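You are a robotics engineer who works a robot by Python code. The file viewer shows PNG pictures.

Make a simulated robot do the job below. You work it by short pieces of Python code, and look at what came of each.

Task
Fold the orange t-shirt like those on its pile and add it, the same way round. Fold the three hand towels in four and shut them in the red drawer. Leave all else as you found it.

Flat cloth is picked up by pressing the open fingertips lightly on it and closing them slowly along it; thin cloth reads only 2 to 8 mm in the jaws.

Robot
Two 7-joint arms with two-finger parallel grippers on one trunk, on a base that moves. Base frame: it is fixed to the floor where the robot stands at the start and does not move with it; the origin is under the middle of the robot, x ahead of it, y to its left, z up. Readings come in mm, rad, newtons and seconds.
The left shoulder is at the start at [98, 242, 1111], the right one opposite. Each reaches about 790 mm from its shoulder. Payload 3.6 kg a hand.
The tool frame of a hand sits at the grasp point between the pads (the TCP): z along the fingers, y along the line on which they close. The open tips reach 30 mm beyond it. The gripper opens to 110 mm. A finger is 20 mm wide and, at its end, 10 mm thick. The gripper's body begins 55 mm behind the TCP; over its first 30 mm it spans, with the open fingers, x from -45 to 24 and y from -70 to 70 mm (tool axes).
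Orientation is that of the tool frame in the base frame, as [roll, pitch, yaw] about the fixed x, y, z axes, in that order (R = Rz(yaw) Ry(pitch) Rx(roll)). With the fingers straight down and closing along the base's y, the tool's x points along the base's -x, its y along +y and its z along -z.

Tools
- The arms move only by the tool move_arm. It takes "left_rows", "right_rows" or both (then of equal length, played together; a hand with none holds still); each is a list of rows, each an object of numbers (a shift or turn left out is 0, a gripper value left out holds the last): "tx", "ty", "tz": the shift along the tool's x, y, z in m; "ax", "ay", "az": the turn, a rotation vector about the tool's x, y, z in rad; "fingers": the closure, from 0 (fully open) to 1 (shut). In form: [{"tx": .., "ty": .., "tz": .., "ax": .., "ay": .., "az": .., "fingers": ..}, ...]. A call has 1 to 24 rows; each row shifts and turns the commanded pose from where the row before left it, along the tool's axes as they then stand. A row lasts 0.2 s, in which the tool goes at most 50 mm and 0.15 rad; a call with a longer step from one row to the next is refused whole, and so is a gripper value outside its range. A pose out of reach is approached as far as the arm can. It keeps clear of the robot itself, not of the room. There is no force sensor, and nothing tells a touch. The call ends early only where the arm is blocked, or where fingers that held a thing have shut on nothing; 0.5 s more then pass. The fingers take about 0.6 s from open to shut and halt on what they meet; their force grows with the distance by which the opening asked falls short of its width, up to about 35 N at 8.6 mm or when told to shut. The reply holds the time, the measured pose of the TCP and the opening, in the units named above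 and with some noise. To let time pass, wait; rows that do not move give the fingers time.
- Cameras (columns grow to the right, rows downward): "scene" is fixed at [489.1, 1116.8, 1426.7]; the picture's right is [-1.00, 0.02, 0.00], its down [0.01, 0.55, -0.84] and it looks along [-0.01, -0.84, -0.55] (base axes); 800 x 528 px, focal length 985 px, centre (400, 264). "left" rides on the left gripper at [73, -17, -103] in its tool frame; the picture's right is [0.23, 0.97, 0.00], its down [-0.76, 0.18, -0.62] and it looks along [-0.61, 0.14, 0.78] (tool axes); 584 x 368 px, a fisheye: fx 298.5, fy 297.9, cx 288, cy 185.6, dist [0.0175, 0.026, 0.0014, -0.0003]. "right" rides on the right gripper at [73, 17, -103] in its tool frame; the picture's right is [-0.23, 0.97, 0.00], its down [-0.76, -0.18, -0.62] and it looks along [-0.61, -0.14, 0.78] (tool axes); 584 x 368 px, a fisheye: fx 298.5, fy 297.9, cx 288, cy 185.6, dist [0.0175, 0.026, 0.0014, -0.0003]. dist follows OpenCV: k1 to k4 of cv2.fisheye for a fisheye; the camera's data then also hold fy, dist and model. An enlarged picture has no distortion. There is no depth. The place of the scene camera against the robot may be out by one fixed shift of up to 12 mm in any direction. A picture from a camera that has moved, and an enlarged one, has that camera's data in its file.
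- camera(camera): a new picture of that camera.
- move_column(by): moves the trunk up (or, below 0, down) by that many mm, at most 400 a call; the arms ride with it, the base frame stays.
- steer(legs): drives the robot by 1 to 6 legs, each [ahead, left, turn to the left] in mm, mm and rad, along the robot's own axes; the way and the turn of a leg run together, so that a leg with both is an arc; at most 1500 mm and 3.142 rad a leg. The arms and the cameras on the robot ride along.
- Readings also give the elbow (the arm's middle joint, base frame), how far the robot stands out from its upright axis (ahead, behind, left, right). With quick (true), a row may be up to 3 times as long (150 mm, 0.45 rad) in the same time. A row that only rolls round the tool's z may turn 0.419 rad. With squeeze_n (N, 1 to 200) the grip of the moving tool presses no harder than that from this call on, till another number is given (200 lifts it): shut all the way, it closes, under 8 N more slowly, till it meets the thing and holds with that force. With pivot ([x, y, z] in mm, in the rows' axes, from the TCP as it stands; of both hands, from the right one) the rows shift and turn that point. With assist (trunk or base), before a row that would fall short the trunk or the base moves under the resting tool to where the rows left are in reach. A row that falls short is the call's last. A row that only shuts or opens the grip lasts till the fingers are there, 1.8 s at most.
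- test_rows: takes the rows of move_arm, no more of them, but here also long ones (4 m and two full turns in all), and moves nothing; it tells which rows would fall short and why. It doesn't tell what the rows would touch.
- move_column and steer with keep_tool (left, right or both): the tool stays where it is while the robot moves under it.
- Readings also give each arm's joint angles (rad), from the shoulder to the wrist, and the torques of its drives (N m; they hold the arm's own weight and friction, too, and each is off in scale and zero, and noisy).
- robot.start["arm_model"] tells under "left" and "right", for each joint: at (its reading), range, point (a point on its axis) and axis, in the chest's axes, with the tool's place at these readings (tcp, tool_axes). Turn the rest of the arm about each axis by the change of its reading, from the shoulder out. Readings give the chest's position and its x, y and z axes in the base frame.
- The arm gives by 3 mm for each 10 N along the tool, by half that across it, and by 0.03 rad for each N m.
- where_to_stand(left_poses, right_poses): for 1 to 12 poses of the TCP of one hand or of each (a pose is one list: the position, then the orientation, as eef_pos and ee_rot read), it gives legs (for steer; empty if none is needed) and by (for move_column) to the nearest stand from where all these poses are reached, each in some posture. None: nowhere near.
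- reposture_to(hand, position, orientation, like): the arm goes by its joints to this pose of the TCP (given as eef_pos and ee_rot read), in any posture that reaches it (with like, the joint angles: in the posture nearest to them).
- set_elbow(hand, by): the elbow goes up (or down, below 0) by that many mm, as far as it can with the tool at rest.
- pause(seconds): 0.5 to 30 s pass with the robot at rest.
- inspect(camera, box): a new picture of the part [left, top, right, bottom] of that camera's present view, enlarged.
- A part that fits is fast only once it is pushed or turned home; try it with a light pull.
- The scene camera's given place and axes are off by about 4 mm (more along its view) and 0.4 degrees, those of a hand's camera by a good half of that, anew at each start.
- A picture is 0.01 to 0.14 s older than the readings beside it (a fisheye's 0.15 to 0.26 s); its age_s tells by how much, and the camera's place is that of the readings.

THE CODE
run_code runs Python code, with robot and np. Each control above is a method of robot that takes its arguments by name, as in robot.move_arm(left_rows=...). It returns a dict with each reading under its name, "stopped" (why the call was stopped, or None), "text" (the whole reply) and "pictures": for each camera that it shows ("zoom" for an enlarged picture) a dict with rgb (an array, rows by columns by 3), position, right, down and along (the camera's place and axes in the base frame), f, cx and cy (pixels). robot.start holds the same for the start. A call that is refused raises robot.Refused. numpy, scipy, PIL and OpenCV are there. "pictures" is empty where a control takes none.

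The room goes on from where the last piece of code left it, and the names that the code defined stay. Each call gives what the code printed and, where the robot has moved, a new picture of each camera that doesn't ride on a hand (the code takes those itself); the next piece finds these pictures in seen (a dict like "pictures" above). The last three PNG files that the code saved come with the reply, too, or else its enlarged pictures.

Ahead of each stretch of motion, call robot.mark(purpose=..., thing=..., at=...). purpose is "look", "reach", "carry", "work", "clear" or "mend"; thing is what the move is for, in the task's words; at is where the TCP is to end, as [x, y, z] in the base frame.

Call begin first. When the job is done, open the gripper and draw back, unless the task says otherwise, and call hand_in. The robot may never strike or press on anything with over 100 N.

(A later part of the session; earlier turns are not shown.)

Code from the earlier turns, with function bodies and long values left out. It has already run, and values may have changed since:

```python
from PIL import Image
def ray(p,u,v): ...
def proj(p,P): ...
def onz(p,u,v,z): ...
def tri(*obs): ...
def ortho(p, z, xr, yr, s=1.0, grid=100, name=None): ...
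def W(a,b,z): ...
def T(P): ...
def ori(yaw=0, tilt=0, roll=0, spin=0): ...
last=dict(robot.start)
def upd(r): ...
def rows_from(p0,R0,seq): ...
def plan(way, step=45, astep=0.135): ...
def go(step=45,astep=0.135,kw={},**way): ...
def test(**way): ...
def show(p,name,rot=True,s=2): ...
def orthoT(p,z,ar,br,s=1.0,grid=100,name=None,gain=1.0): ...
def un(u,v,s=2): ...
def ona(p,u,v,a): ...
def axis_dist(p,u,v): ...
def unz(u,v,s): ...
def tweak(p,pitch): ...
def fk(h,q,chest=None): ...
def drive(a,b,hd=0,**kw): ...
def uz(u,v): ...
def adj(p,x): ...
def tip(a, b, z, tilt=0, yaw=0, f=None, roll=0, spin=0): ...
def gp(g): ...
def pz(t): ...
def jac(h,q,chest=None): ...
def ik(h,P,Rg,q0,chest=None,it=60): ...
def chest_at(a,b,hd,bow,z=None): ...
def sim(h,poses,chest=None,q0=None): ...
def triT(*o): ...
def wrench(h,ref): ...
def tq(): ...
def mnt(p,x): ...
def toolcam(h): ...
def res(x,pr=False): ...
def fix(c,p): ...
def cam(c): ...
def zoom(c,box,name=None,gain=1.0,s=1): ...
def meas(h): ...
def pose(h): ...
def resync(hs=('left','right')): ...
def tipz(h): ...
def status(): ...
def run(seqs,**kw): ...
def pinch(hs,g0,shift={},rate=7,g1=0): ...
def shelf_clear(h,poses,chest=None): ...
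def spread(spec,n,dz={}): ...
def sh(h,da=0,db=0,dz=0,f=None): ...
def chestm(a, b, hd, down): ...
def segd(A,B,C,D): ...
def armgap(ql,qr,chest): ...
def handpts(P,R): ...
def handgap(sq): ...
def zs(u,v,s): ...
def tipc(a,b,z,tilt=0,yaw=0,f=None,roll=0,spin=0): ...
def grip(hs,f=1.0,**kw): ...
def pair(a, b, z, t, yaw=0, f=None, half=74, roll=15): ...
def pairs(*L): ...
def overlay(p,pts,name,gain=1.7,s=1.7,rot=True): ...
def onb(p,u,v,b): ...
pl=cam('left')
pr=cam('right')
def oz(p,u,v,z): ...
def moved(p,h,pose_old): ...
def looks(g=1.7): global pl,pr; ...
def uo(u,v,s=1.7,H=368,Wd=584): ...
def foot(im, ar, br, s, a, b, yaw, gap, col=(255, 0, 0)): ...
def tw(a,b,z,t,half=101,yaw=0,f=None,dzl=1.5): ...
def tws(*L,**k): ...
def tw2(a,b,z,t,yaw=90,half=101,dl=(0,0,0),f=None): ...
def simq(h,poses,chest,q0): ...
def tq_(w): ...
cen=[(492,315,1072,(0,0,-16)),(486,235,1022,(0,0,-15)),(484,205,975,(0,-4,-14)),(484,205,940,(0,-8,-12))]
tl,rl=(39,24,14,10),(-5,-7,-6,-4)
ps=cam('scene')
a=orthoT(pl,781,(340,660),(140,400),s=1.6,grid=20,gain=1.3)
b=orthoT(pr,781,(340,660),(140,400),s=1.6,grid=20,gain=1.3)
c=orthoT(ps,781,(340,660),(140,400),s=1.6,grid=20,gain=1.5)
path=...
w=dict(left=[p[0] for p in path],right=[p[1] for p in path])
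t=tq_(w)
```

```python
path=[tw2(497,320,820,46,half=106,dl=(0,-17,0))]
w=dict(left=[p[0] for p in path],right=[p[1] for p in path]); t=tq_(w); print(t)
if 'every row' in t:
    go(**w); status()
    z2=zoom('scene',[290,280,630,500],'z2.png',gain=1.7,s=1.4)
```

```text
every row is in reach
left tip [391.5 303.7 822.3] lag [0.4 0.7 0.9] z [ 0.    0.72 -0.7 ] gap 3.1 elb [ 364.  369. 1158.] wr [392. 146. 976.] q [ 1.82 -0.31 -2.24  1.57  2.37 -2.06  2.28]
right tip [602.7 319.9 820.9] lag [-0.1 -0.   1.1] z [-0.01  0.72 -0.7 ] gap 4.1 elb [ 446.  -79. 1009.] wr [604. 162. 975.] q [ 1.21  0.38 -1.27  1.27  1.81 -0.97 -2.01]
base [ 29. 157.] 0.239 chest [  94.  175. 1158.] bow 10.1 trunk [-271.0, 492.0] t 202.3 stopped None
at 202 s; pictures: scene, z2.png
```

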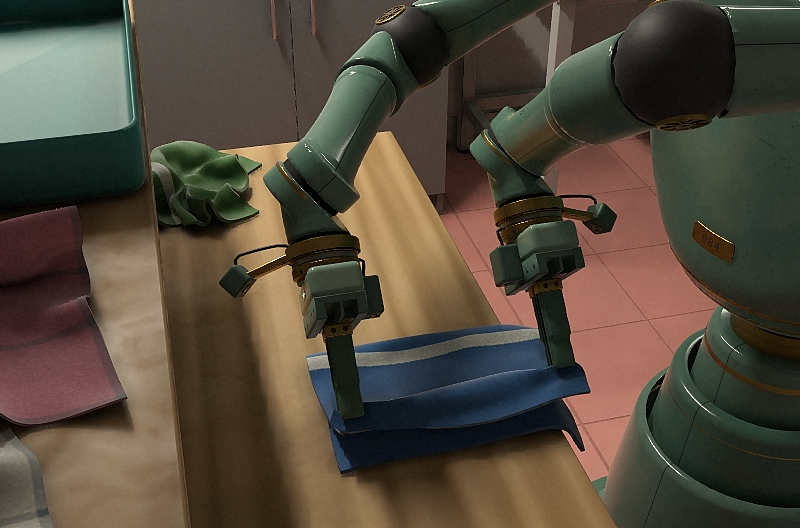

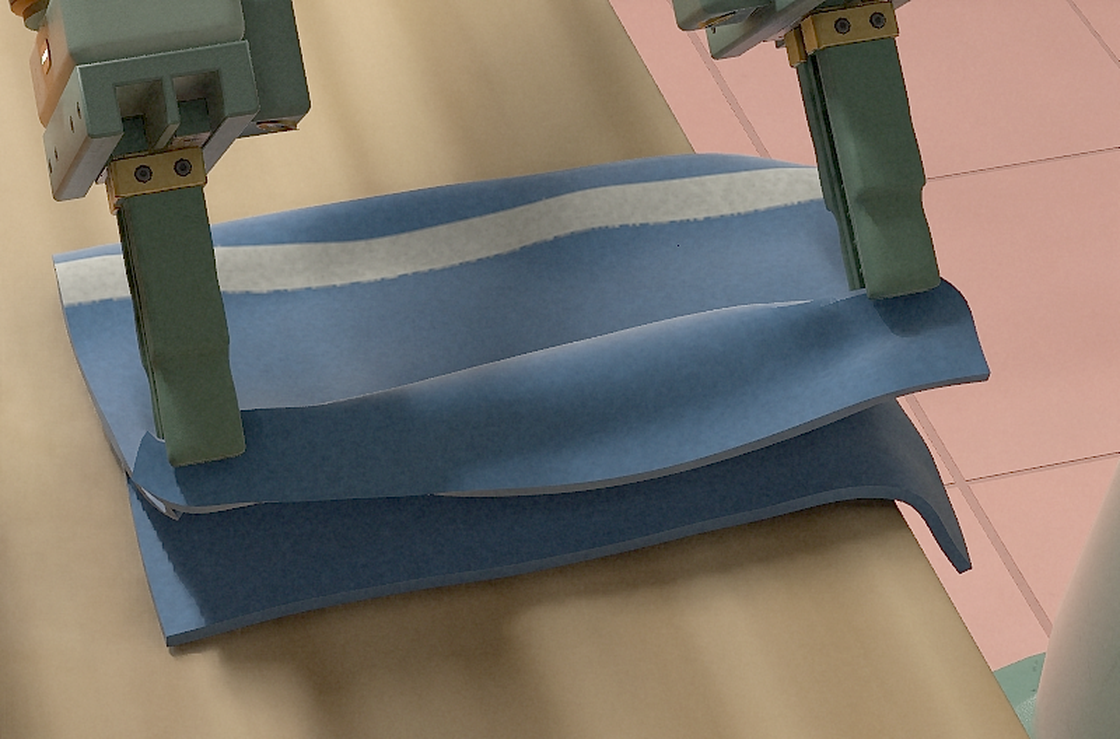

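```python
robot.mark(purpose='clear',thing='blue hand towel',at=W(380,290,880).tolist())
grip(['left','right'],gp(28))
w=dict(left=[tipc(380,295,880,28,yaw=80,spin=90)],right=[tipc(595,290,885,28,yaw=80,spin=-90)]); t=tq_(w); print(t)
go(**w); status(); looks(1.4)
z2=zoom('scene',[290,280,630,500],'z2.png',gain=1.7,s=1.4)
```

```text
every row is in reach
left tip [378.7 296.8 880.2] lag [-1.5  1.7  0.2] z [ 0.09  0.47 -0.88] gap 28.1 elb [ 362.  458. 1196.] wr [ 359.  194. 1075.] q [ 1.92 -0.02 -1.97  1.96  2.21 -1.99  2.18]
right tip [594.5 291.3 886.3] lag [-0.5  1.2  1.3] z [ 0.08  0.46 -0.88] gap 28.1 elb [ 475.  -82. 1090.] wr [ 576.  189. 1081.] q [ 1.52  0.42 -1.47  1.5   1.76 -1.26 -1.32]
base [ 29. 157.] 0.239 chest [  94.  176. 1158.] bow 10.1 trunk [-271.0, 492.0] t 204.7 stopped None
at 205 s; pictures: scene, l.png, r.png, z2.png
```

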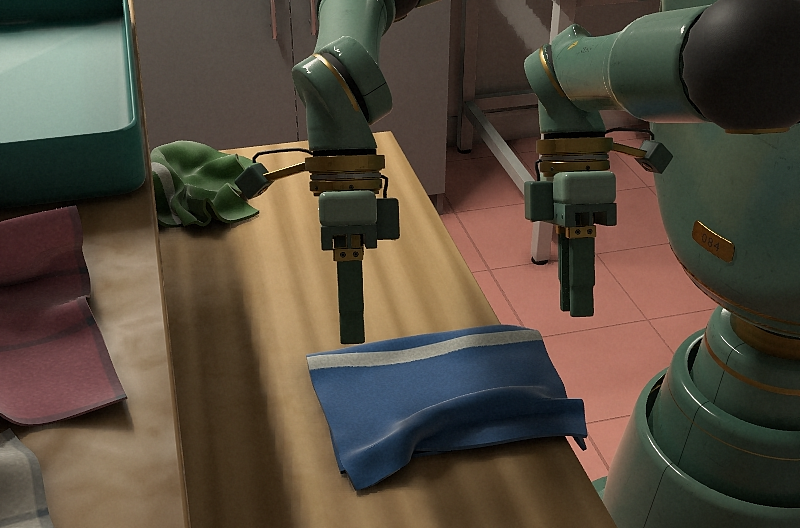

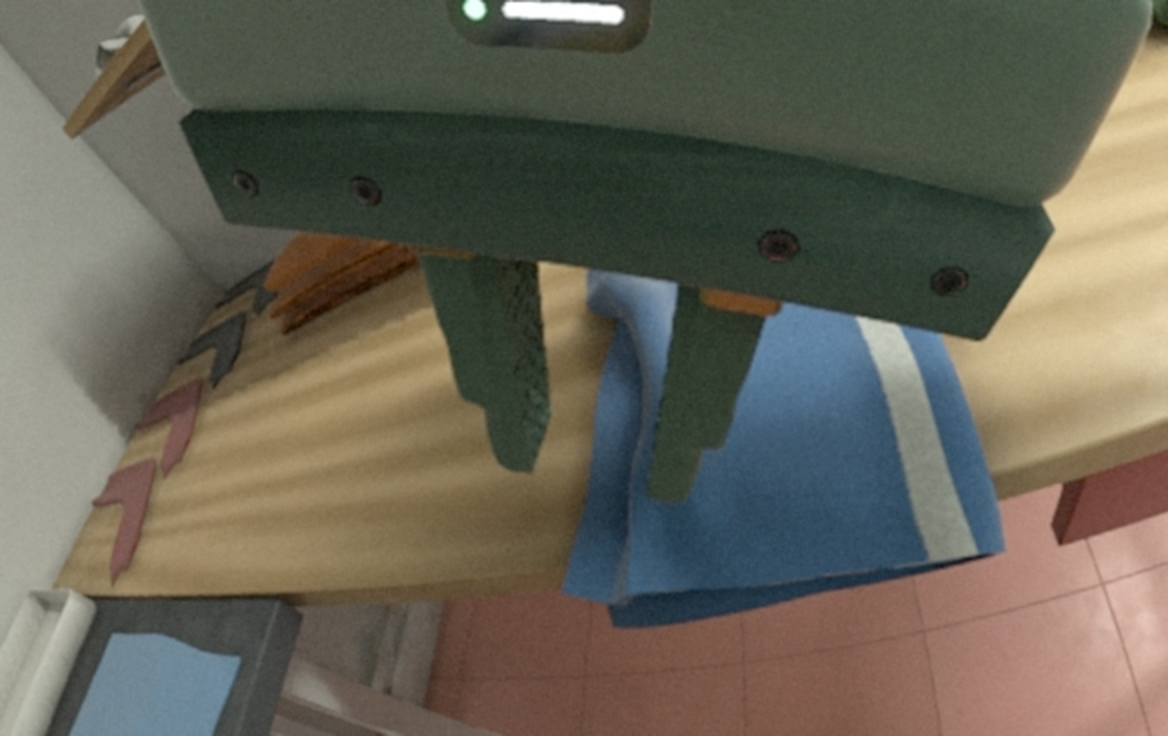

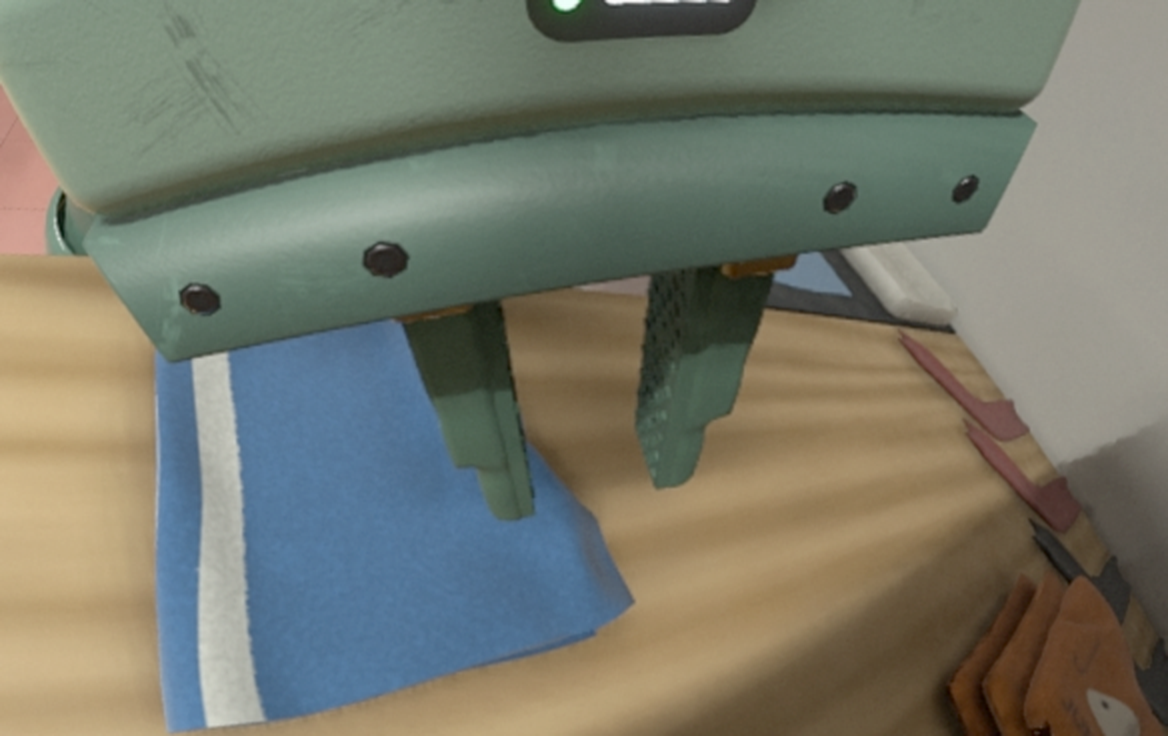

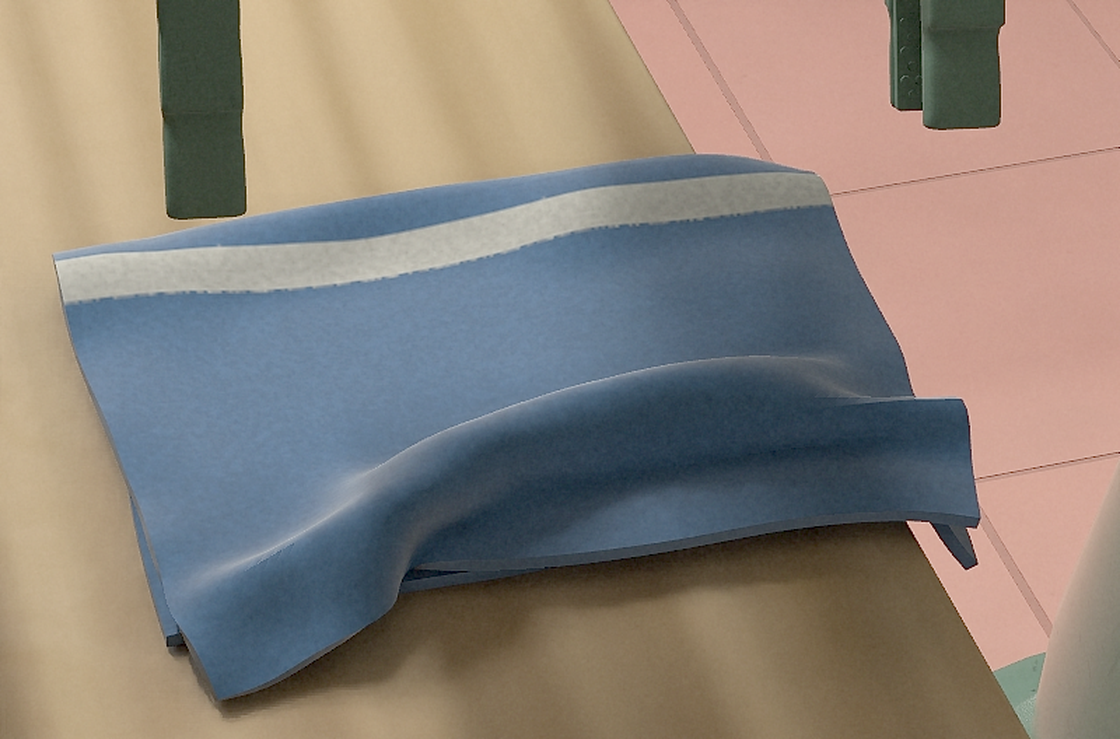

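```python
ps=cam('scene')
Z=lambda u,v: zs(u,v,1.4)
print('far top corner',triT((pr,*un(633,602)),(z2,*Z(220,697))))
print('far low corner',triT((pr,*un(594,634)),(z2,*Z(168,637))))
print('far stripe edges',triT((pr,*un(265,720)),(z2,*Z(64,304))),triT((pr,*un(205,726)),(z2,*Z(55,262))),'fold',oz(pr,*un(168,732),788))
print('near stripe edges',triT((pl,*un(930,562)),(z2,*Z(832,204))),triT((pl,*un(977,555)),(z2,*Z(818,174))),'fold',oz(pl,*un(1003,551),788))
print('near top corner',triT((pl,*un(565,592)),(z2,*Z(977,516))),'near wave',triT((pl,*un(627,600)),(z2,*Z(964,400))),'near low corner',triT((pl,*un(614,626)),(z2,*Z(968,565))))
a=orthoT(pl,786,(340,660),(140,400),s=1.6,grid=20,gain=1.3); b=orthoT(pr,786,(340,660),(140,400),s=1.6,grid=20,gain=1.3); c=orthoT(ps,786,(340,660),(140,400),s=1.6,grid=20,gain=1.5)
Image.fromarray(np.hstack([a,b,c])).save('o.png')
zl=zoom('left',[60,0,340,240],'zl.png',gain=1.4,s=1.5)
```

```text
far top corner (array([610.3, 368. , 780.7]), [1.3, 1.3])
far low corner (array([619. , 342.8, 780.5]), [1.6, 1.6])
far stripe edges (array([623.5, 210.8, 792.9]), [1.4, 1.4]) (array([622.9, 192.5, 794.8]), [1.4, 1.4]) fold [621. 180. 788.]
near stripe edges (array([373.8, 215. , 783.4]), [3.4, 3.4]) (array([372.2, 198.1, 782.5]), [3.3, 3.3]) fold [366. 192. 788.]
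near top corner (array([387.5, 360.8, 785.6]), [3.2, 3.2]) near wave (array([376.6, 325.9, 796.3]), [4.0, 4.0]) near low corner (array([381.6, 351.3, 755.9]), [4.1, 4.1])
at 205 s; pictures: o.png, zl.png
```

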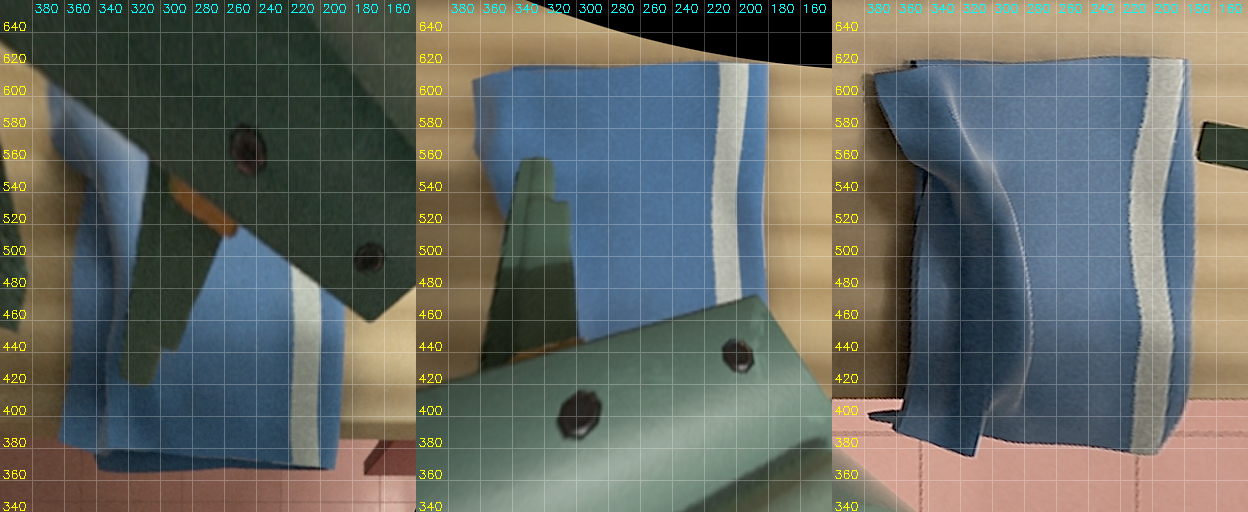

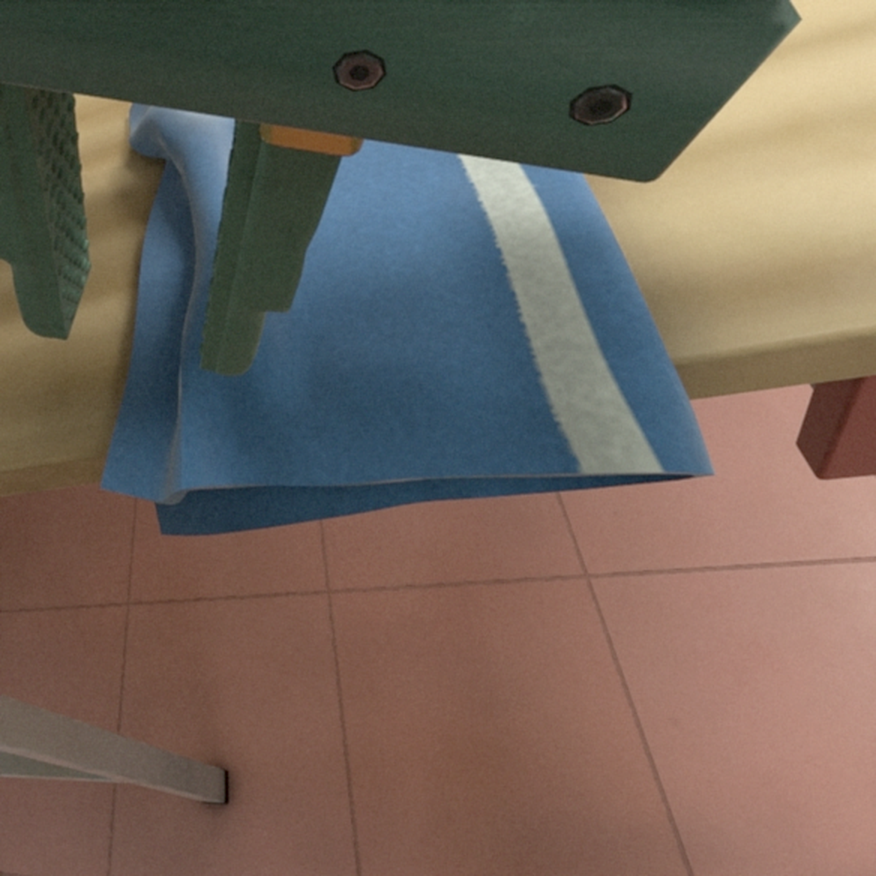

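```python
L=[tipc(450,297,840,5,yaw=88,spin=90,f=gp(76)),tipc(452,297,805,0,yaw=90,spin=90),tipc(452,297,784,0,yaw=90,spin=90)]
Rr=[tipc(590,150,900,15,yaw=50,spin=-90,f=gp(36)),tipc(585,100,900,12,yaw=42,spin=-90),tipc(580,40,900,10,yaw=30,spin=-90)]
w=dict(left=L,right=Rr); t=tq_(w); print(t, handgap(plan(w)))
if 'every row' in t:
    robot.mark(purpose='mend',thing='blue hand towel',at=W(452,297,784).tolist())
    go(**w,step=[45,50,32]); status()
    z2=zoom('scene',[290,280,630,500],'z2.png',gain=1.7,s=1.4)
    zl=zoom('left',[110,0,470,260],'zl.png',gain=1.4,s=1.5)
```

```text
every row is in reach [101, 82, 74, 76, 80, 104, 131, 157, 183]
left tip [451.2 298.  786.1] lag [-0.9  1.1  2.1] z [ 0. -0. -1.] gap 76.0 elb [ 323.  551. 1070.] wr [ 450.  298. 1007.] q [ 1.48  0.31 -1.73  1.71  1.77 -1.64  1.7 ]
right tip [580.   40.3 900.8] lag [-0.   0.2  0.9] z [ 0.15  0.09 -0.98] gap 36.2 elb [ 423. -238. 1151.] wr [ 546.   20. 1118.] q [ 1.74  0.96 -1.69  1.95  1.88 -1.58 -0.38]
base [ 29. 157.] 0.239 chest [  93.  175. 1158.] bow 10.1 trunk [-271.0, 492.0] t 208.0 stopped None
at 208 s; pictures: scene, z2.png, zl.png
```

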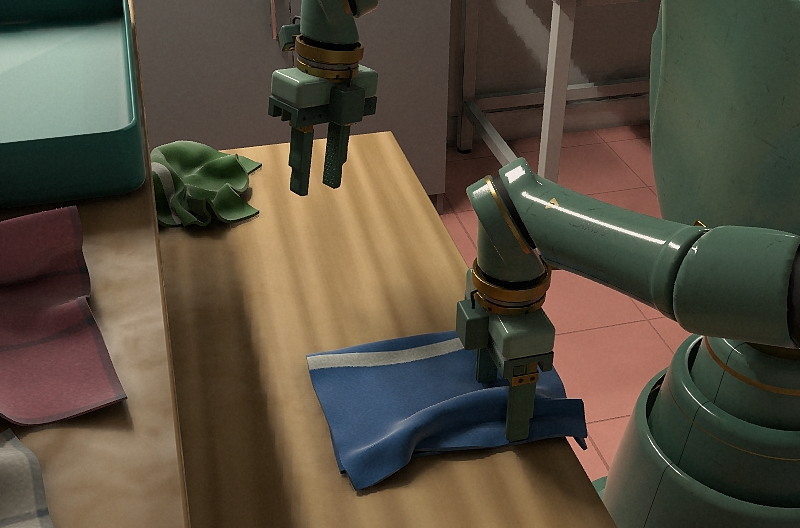

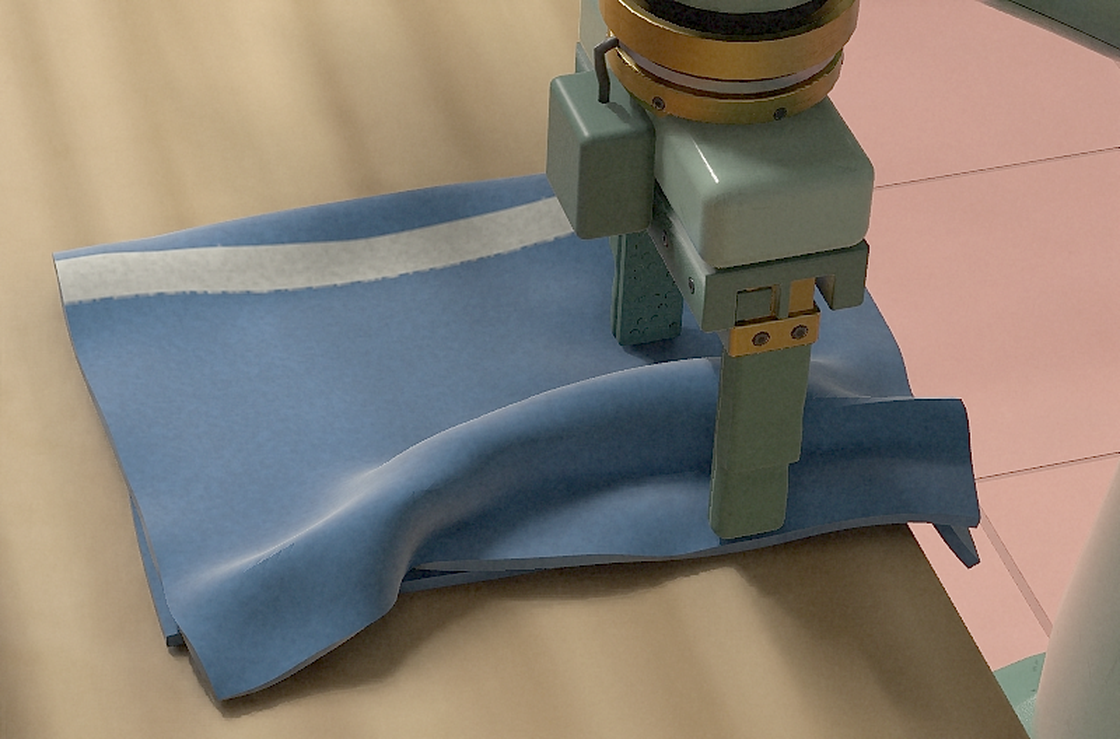

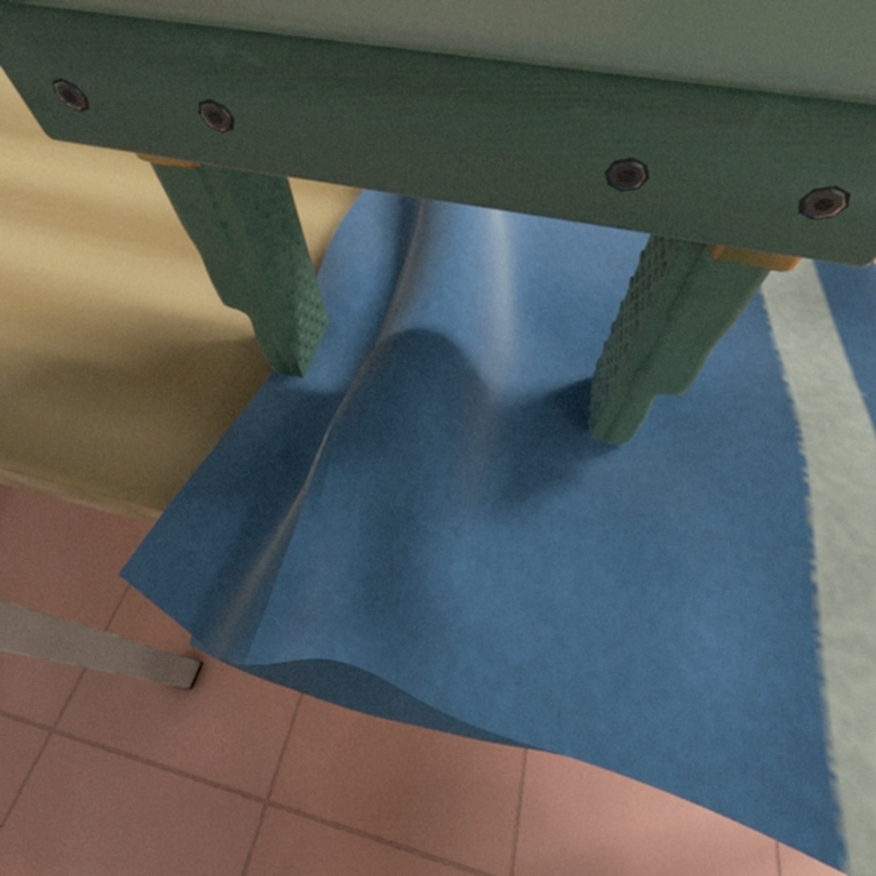

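```python
seq=[tipc(452,297-3.5*j,784.3,0,yaw=90,spin=90,f=gp(76+7*j)) for j in range(1,5)]
run({'left':seq}); status()
z2=zoom('scene',[290,280,630,500],'z2.png',gain=1.7,s=1.4)
zl=zoom('left',[110,0,470,260],'zl.png',gain=1.4,s=1.5)
```

```text
left tip [451.3 285.  786.1] lag [-0.9  2.1  1.9] z [ 0.01 -0.01 -1.  ] gap 104.0 elb [ 329.  542. 1069.] wr [ 449.  286. 1006.] q [ 1.48  0.28 -1.73  1.7   1.77 -1.64  1.72]
right tip [580.   40.8 900.6] lag [0.  0.7 0.7] z [ 0.15  0.09 -0.98] gap 36.2 elb [ 423. -238. 1151.] wr [ 546.   21. 1118.] q [ 1.74  0.96 -1.69  1.95  1.88 -1.58 -0.38]
base [ 29. 157.] 0.239 chest [  93.  175. 1158.] bow 10.1 trunk [-271.0, 492.0] t 209.2 stopped None
at 209 s; pictures: scene, z2.png, zl.png
```

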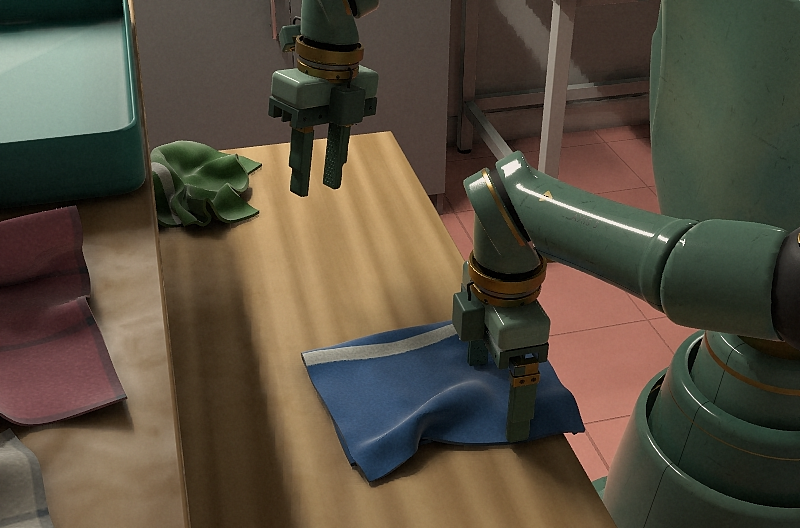

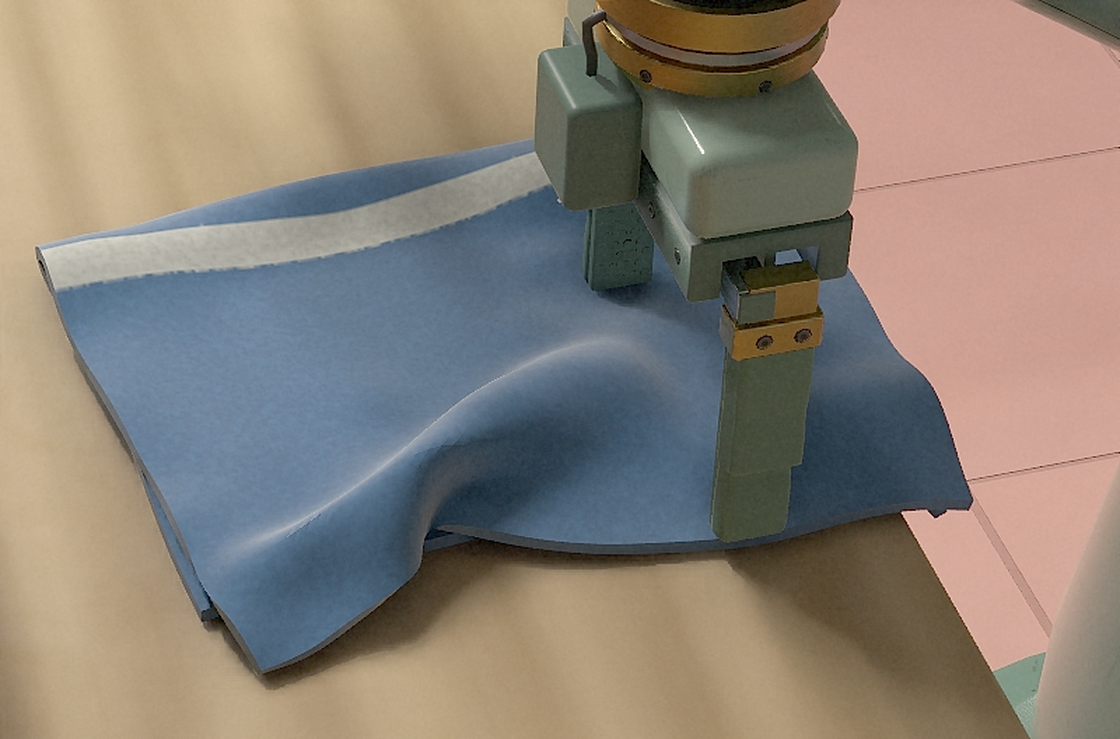

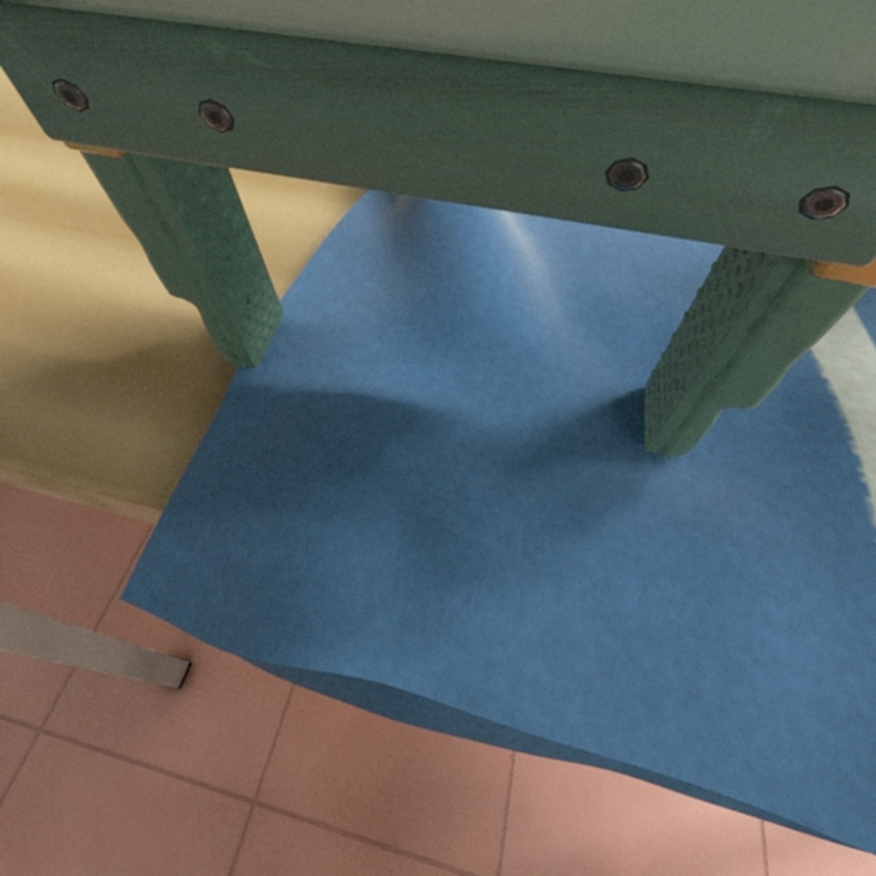

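```python
w=dict(left=[tipc(452,286,815,0,yaw=90,spin=90),tipc(500,298,850,0,yaw=100,spin=90,f=gp(50))]); t=tq_(w); print(t)
robot.mark(purpose='mend',thing='blue hand towel',at=W(520,300,792).tolist())
go(**w); status(); pl=cam('left'); pr=cam('right'); ps=cam('scene')
z2=zoom('scene',[290,280,630,500],'z2.png',gain=1.7,s=1.4)
zl=zoom('left',[110,0,470,260],'zl.png',gain=1.4,s=1.5)
a=orthoT(pl,786,(340,660),(140,400),s=1.6,grid=20,gain=1.3); b=orthoT(pr,786,(340,660),(140,400),s=1.6,grid=20,gain=1.3); c=orthoT(ps,786,(340,660),(140,400),s=1.6,grid=20,gain=1.5)
Image.fromarray(np.hstack([a,b,c])).save('o.png')
```

```text
every row is in reach
left tip [499.1 299.1 850.5] lag [-0.9  1.2  0.5] z [ 0. -0. -1.] gap 50.6 elb [ 339.  539. 1111.] wr [ 498.  300. 1070.] q [ 1.61  0.26 -1.66  1.57  1.98 -1.74  1.8 ]
right tip [580.6  40.7 900.6] lag [0.6 0.6 0.7] z [ 0.15  0.09 -0.98] gap 36.2 elb [ 423. -239. 1150.] wr [ 547.   20. 1118.] q [ 1.75  0.96 -1.69  1.95  1.88 -1.58 -0.38]
base [ 29. 157.] 0.239 chest [  94.  175. 1157.] bow 10.1 trunk [-271.0, 492.0] t 210.3 stopped None
at 210 s; pictures: scene, z2.png, zl.png, o.png
```

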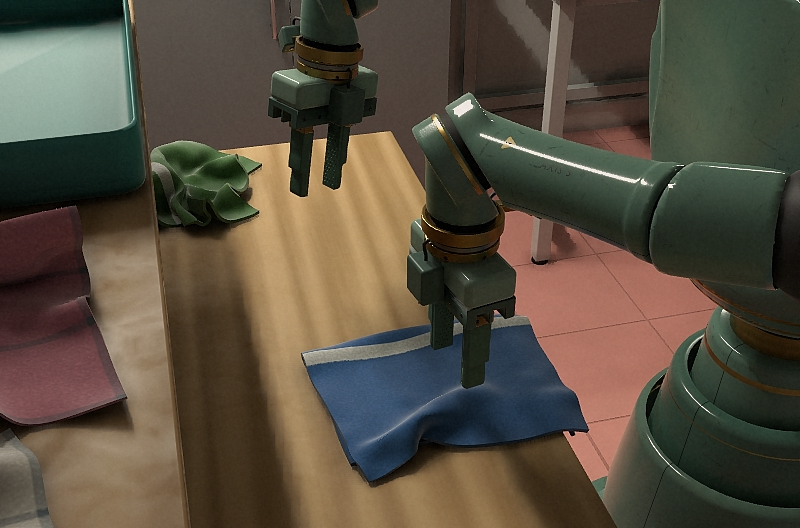

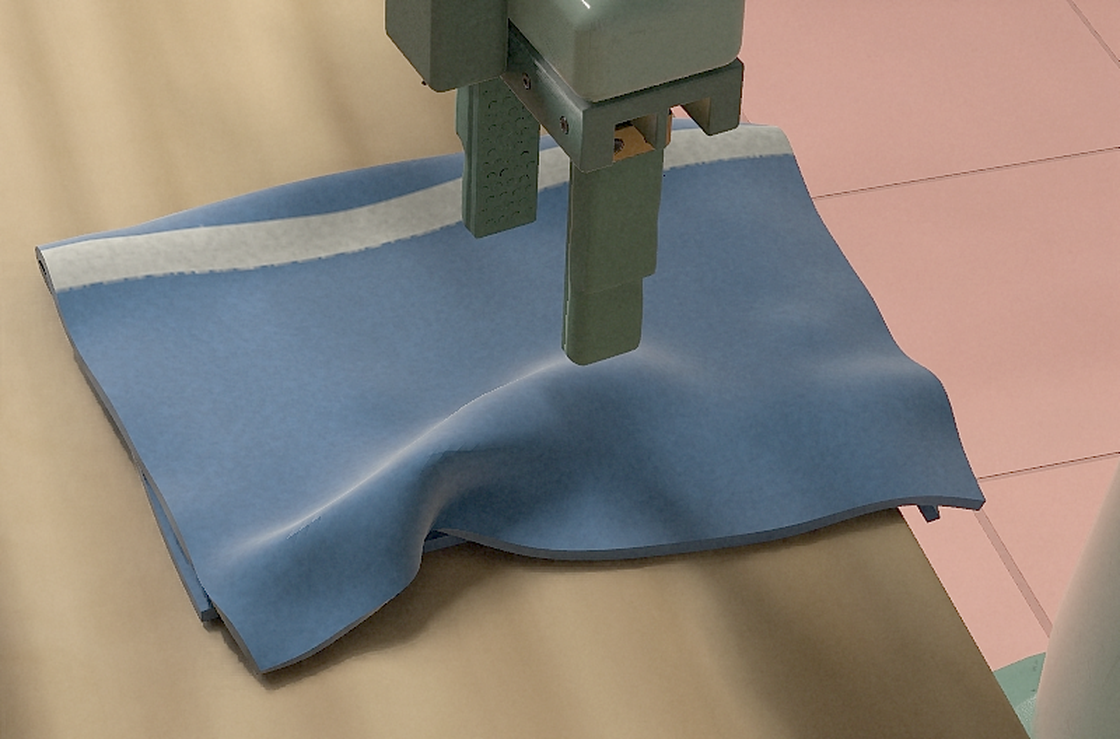

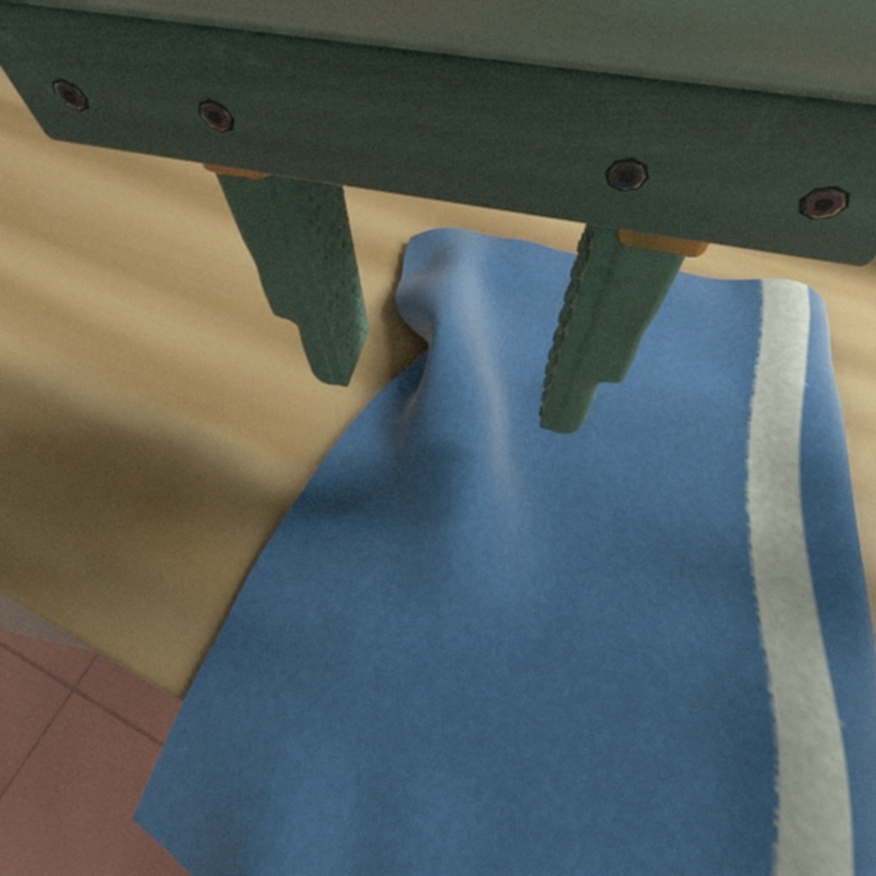

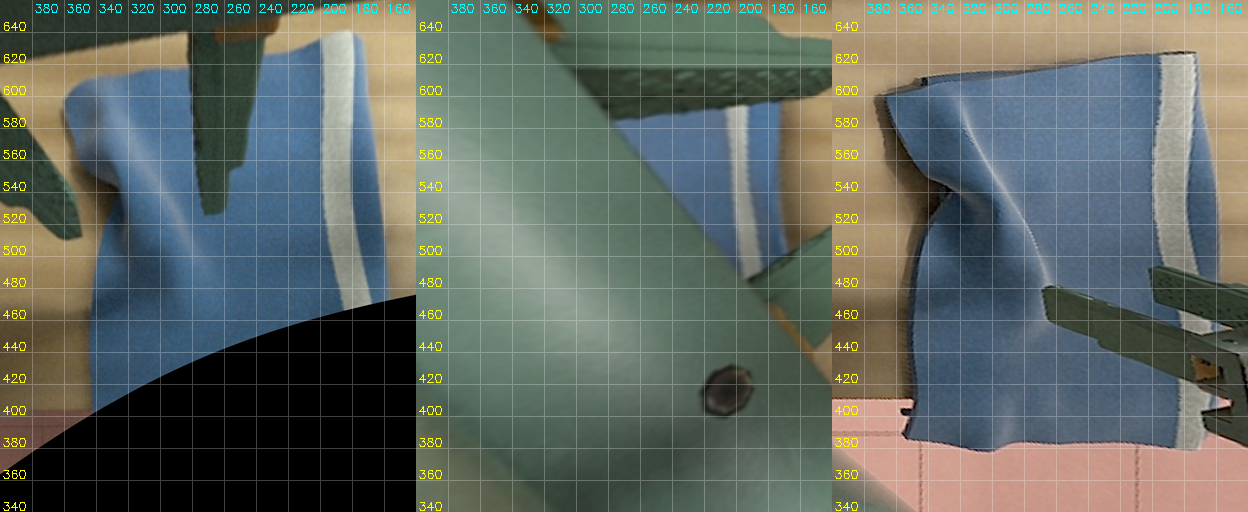

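```python
go(left=[tipc(512,304,794,0,yaw=110,spin=90,f=gp(44))],step=30)
pinch(['left'],44,rate=15,shift={'left':(0,0,1)}); status()
if last['left_finger_gap']>2:
    go(left=[tipc(512,298,816,0,yaw=106,spin=90),tipc(512,281,812,0,yaw=106,spin=90)],step=14)
status()
z2=zoom('scene',[290,280,630,500],'z2.png',gain=1.7,s=1.4)
zl=zoom('left',[110,0,470,260],'zl.png',gain=1.4,s=1.5)
```

```text
left tip [512.1 305.5 795.8] lag [0.1 1.6 0.8] z [ 0. -0. -1.] gap 6.8 elb [ 337.  528. 1079.] wr [ 512.  306. 1016.] q [ 1.52  0.23 -1.7   1.44  1.86 -1.64  1.85]
right tip [580.6  40.6 900.5] lag [0.6 0.5 0.6] z [ 0.15  0.09 -0.98] gap 36.2 elb [ 423. -239. 1150.] wr [ 547.   20. 1118.] q [ 1.75  0.96 -1.69  1.95  1.88 -1.58 -0.38]
base [ 29. 157.] 0.239 chest [  94.  175. 1157.] bow 10.1 trunk [-271.0, 492.0] t 222.8 stopped None
left tip [512.3 281.8 812.4] lag [0.4 0.8 0.4] z [-0.  0. -1.] gap 6.7 elb [ 345.  512. 1088.] wr [ 512.  281. 1033.] q [ 1.54  0.17 -1.69  1.43  1.9  -1.67  1.83]
right tip [580.6  40.6 900.5] lag [0.6 0.5 0.6] z [ 0.15  0.09 -0.98] gap 36.2 elb [ 423. -239. 1150.] wr [ 547.   20. 1118.] q [ 1.75  0.96 -1.69  1.95  1.88 -1.58 -0.38]
base [ 29. 157.] 0.239 chest [  94.  175. 1157.] bow 10.1 trunk [-271.0, 492.0] t 224.0 stopped None
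at 224 s; pictures: scene, z2.png, zl.png
```

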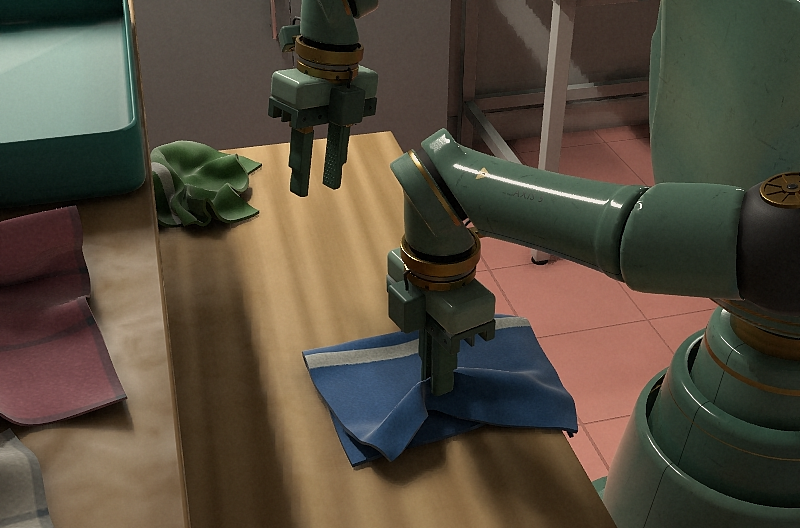

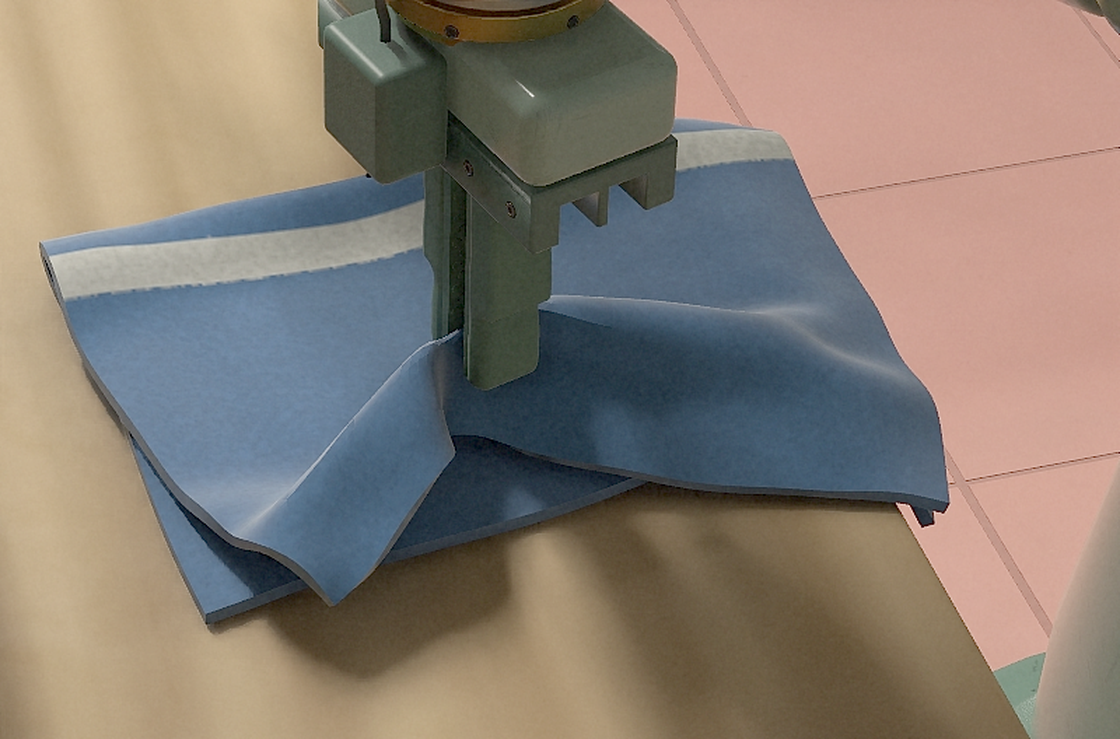

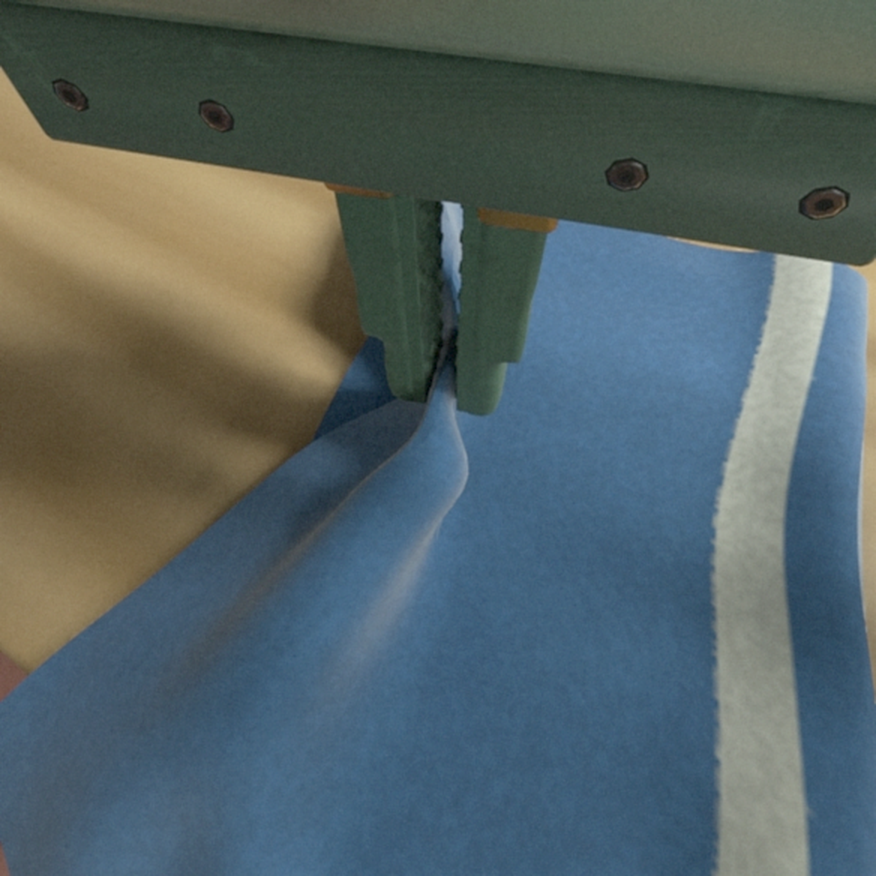

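```python
go(left=[tipc(516,312,812,14,yaw=104,spin=90),tipc(516,316,803,14,yaw=104,spin=90)],step=25)
grip(['left'],gp(36))
w=dict(left=[tipc(440,335,850,0,yaw=60,spin=90)],right=[tipc(590,320,870,0,yaw=20,spin=-90)])
print(tq_(w),handgap(plan(w)))
go(left=[tipc(505,318,850,6,yaw=95,spin=90)]); status()
pl=cam('left'); ps=cam('scene')
z2=zoom('scene',[290,280,630,500],'z2.png',gain=1.7,s=1.4)
a=orthoT(pl,786,(340,660),(140,400),s=1.6,grid=20,gain=1.3); c=orthoT(ps,783,(340,660),(140,400),s=1.6,grid=20,gain=1.5)
Image.fromarray(np.hstack([a,c])).save('o.png')
```

```text
every row is in reach [129, 99, 69, 40, 25, 20, 37]
left tip [505.3 319.8 850.8] lag [0.2 1.8 0.9] z [-0.01  0.1  -0.99] gap 35.6 elb [ 344.  532. 1118.] wr [ 506.  297. 1070.] q [ 1.64  0.24 -1.7   1.53  2.   -1.82  1.73]
right tip [580.6  40.6 900.3] lag [0.6 0.5 0.4] z [ 0.15  0.09 -0.98] gap 36.2 elb [ 423. -239. 1150.] wr [ 547.   20. 1117.] q [ 1.74  0.96 -1.69  1.95  1.88 -1.58 -0.38]
base [ 29. 157.] 0.239 chest [  94.  175. 1157.] bow 10.1 trunk [-271.0, 492.0] t 226.9 stopped None
at 227 s; pictures: scene, z2.png, o.png
```

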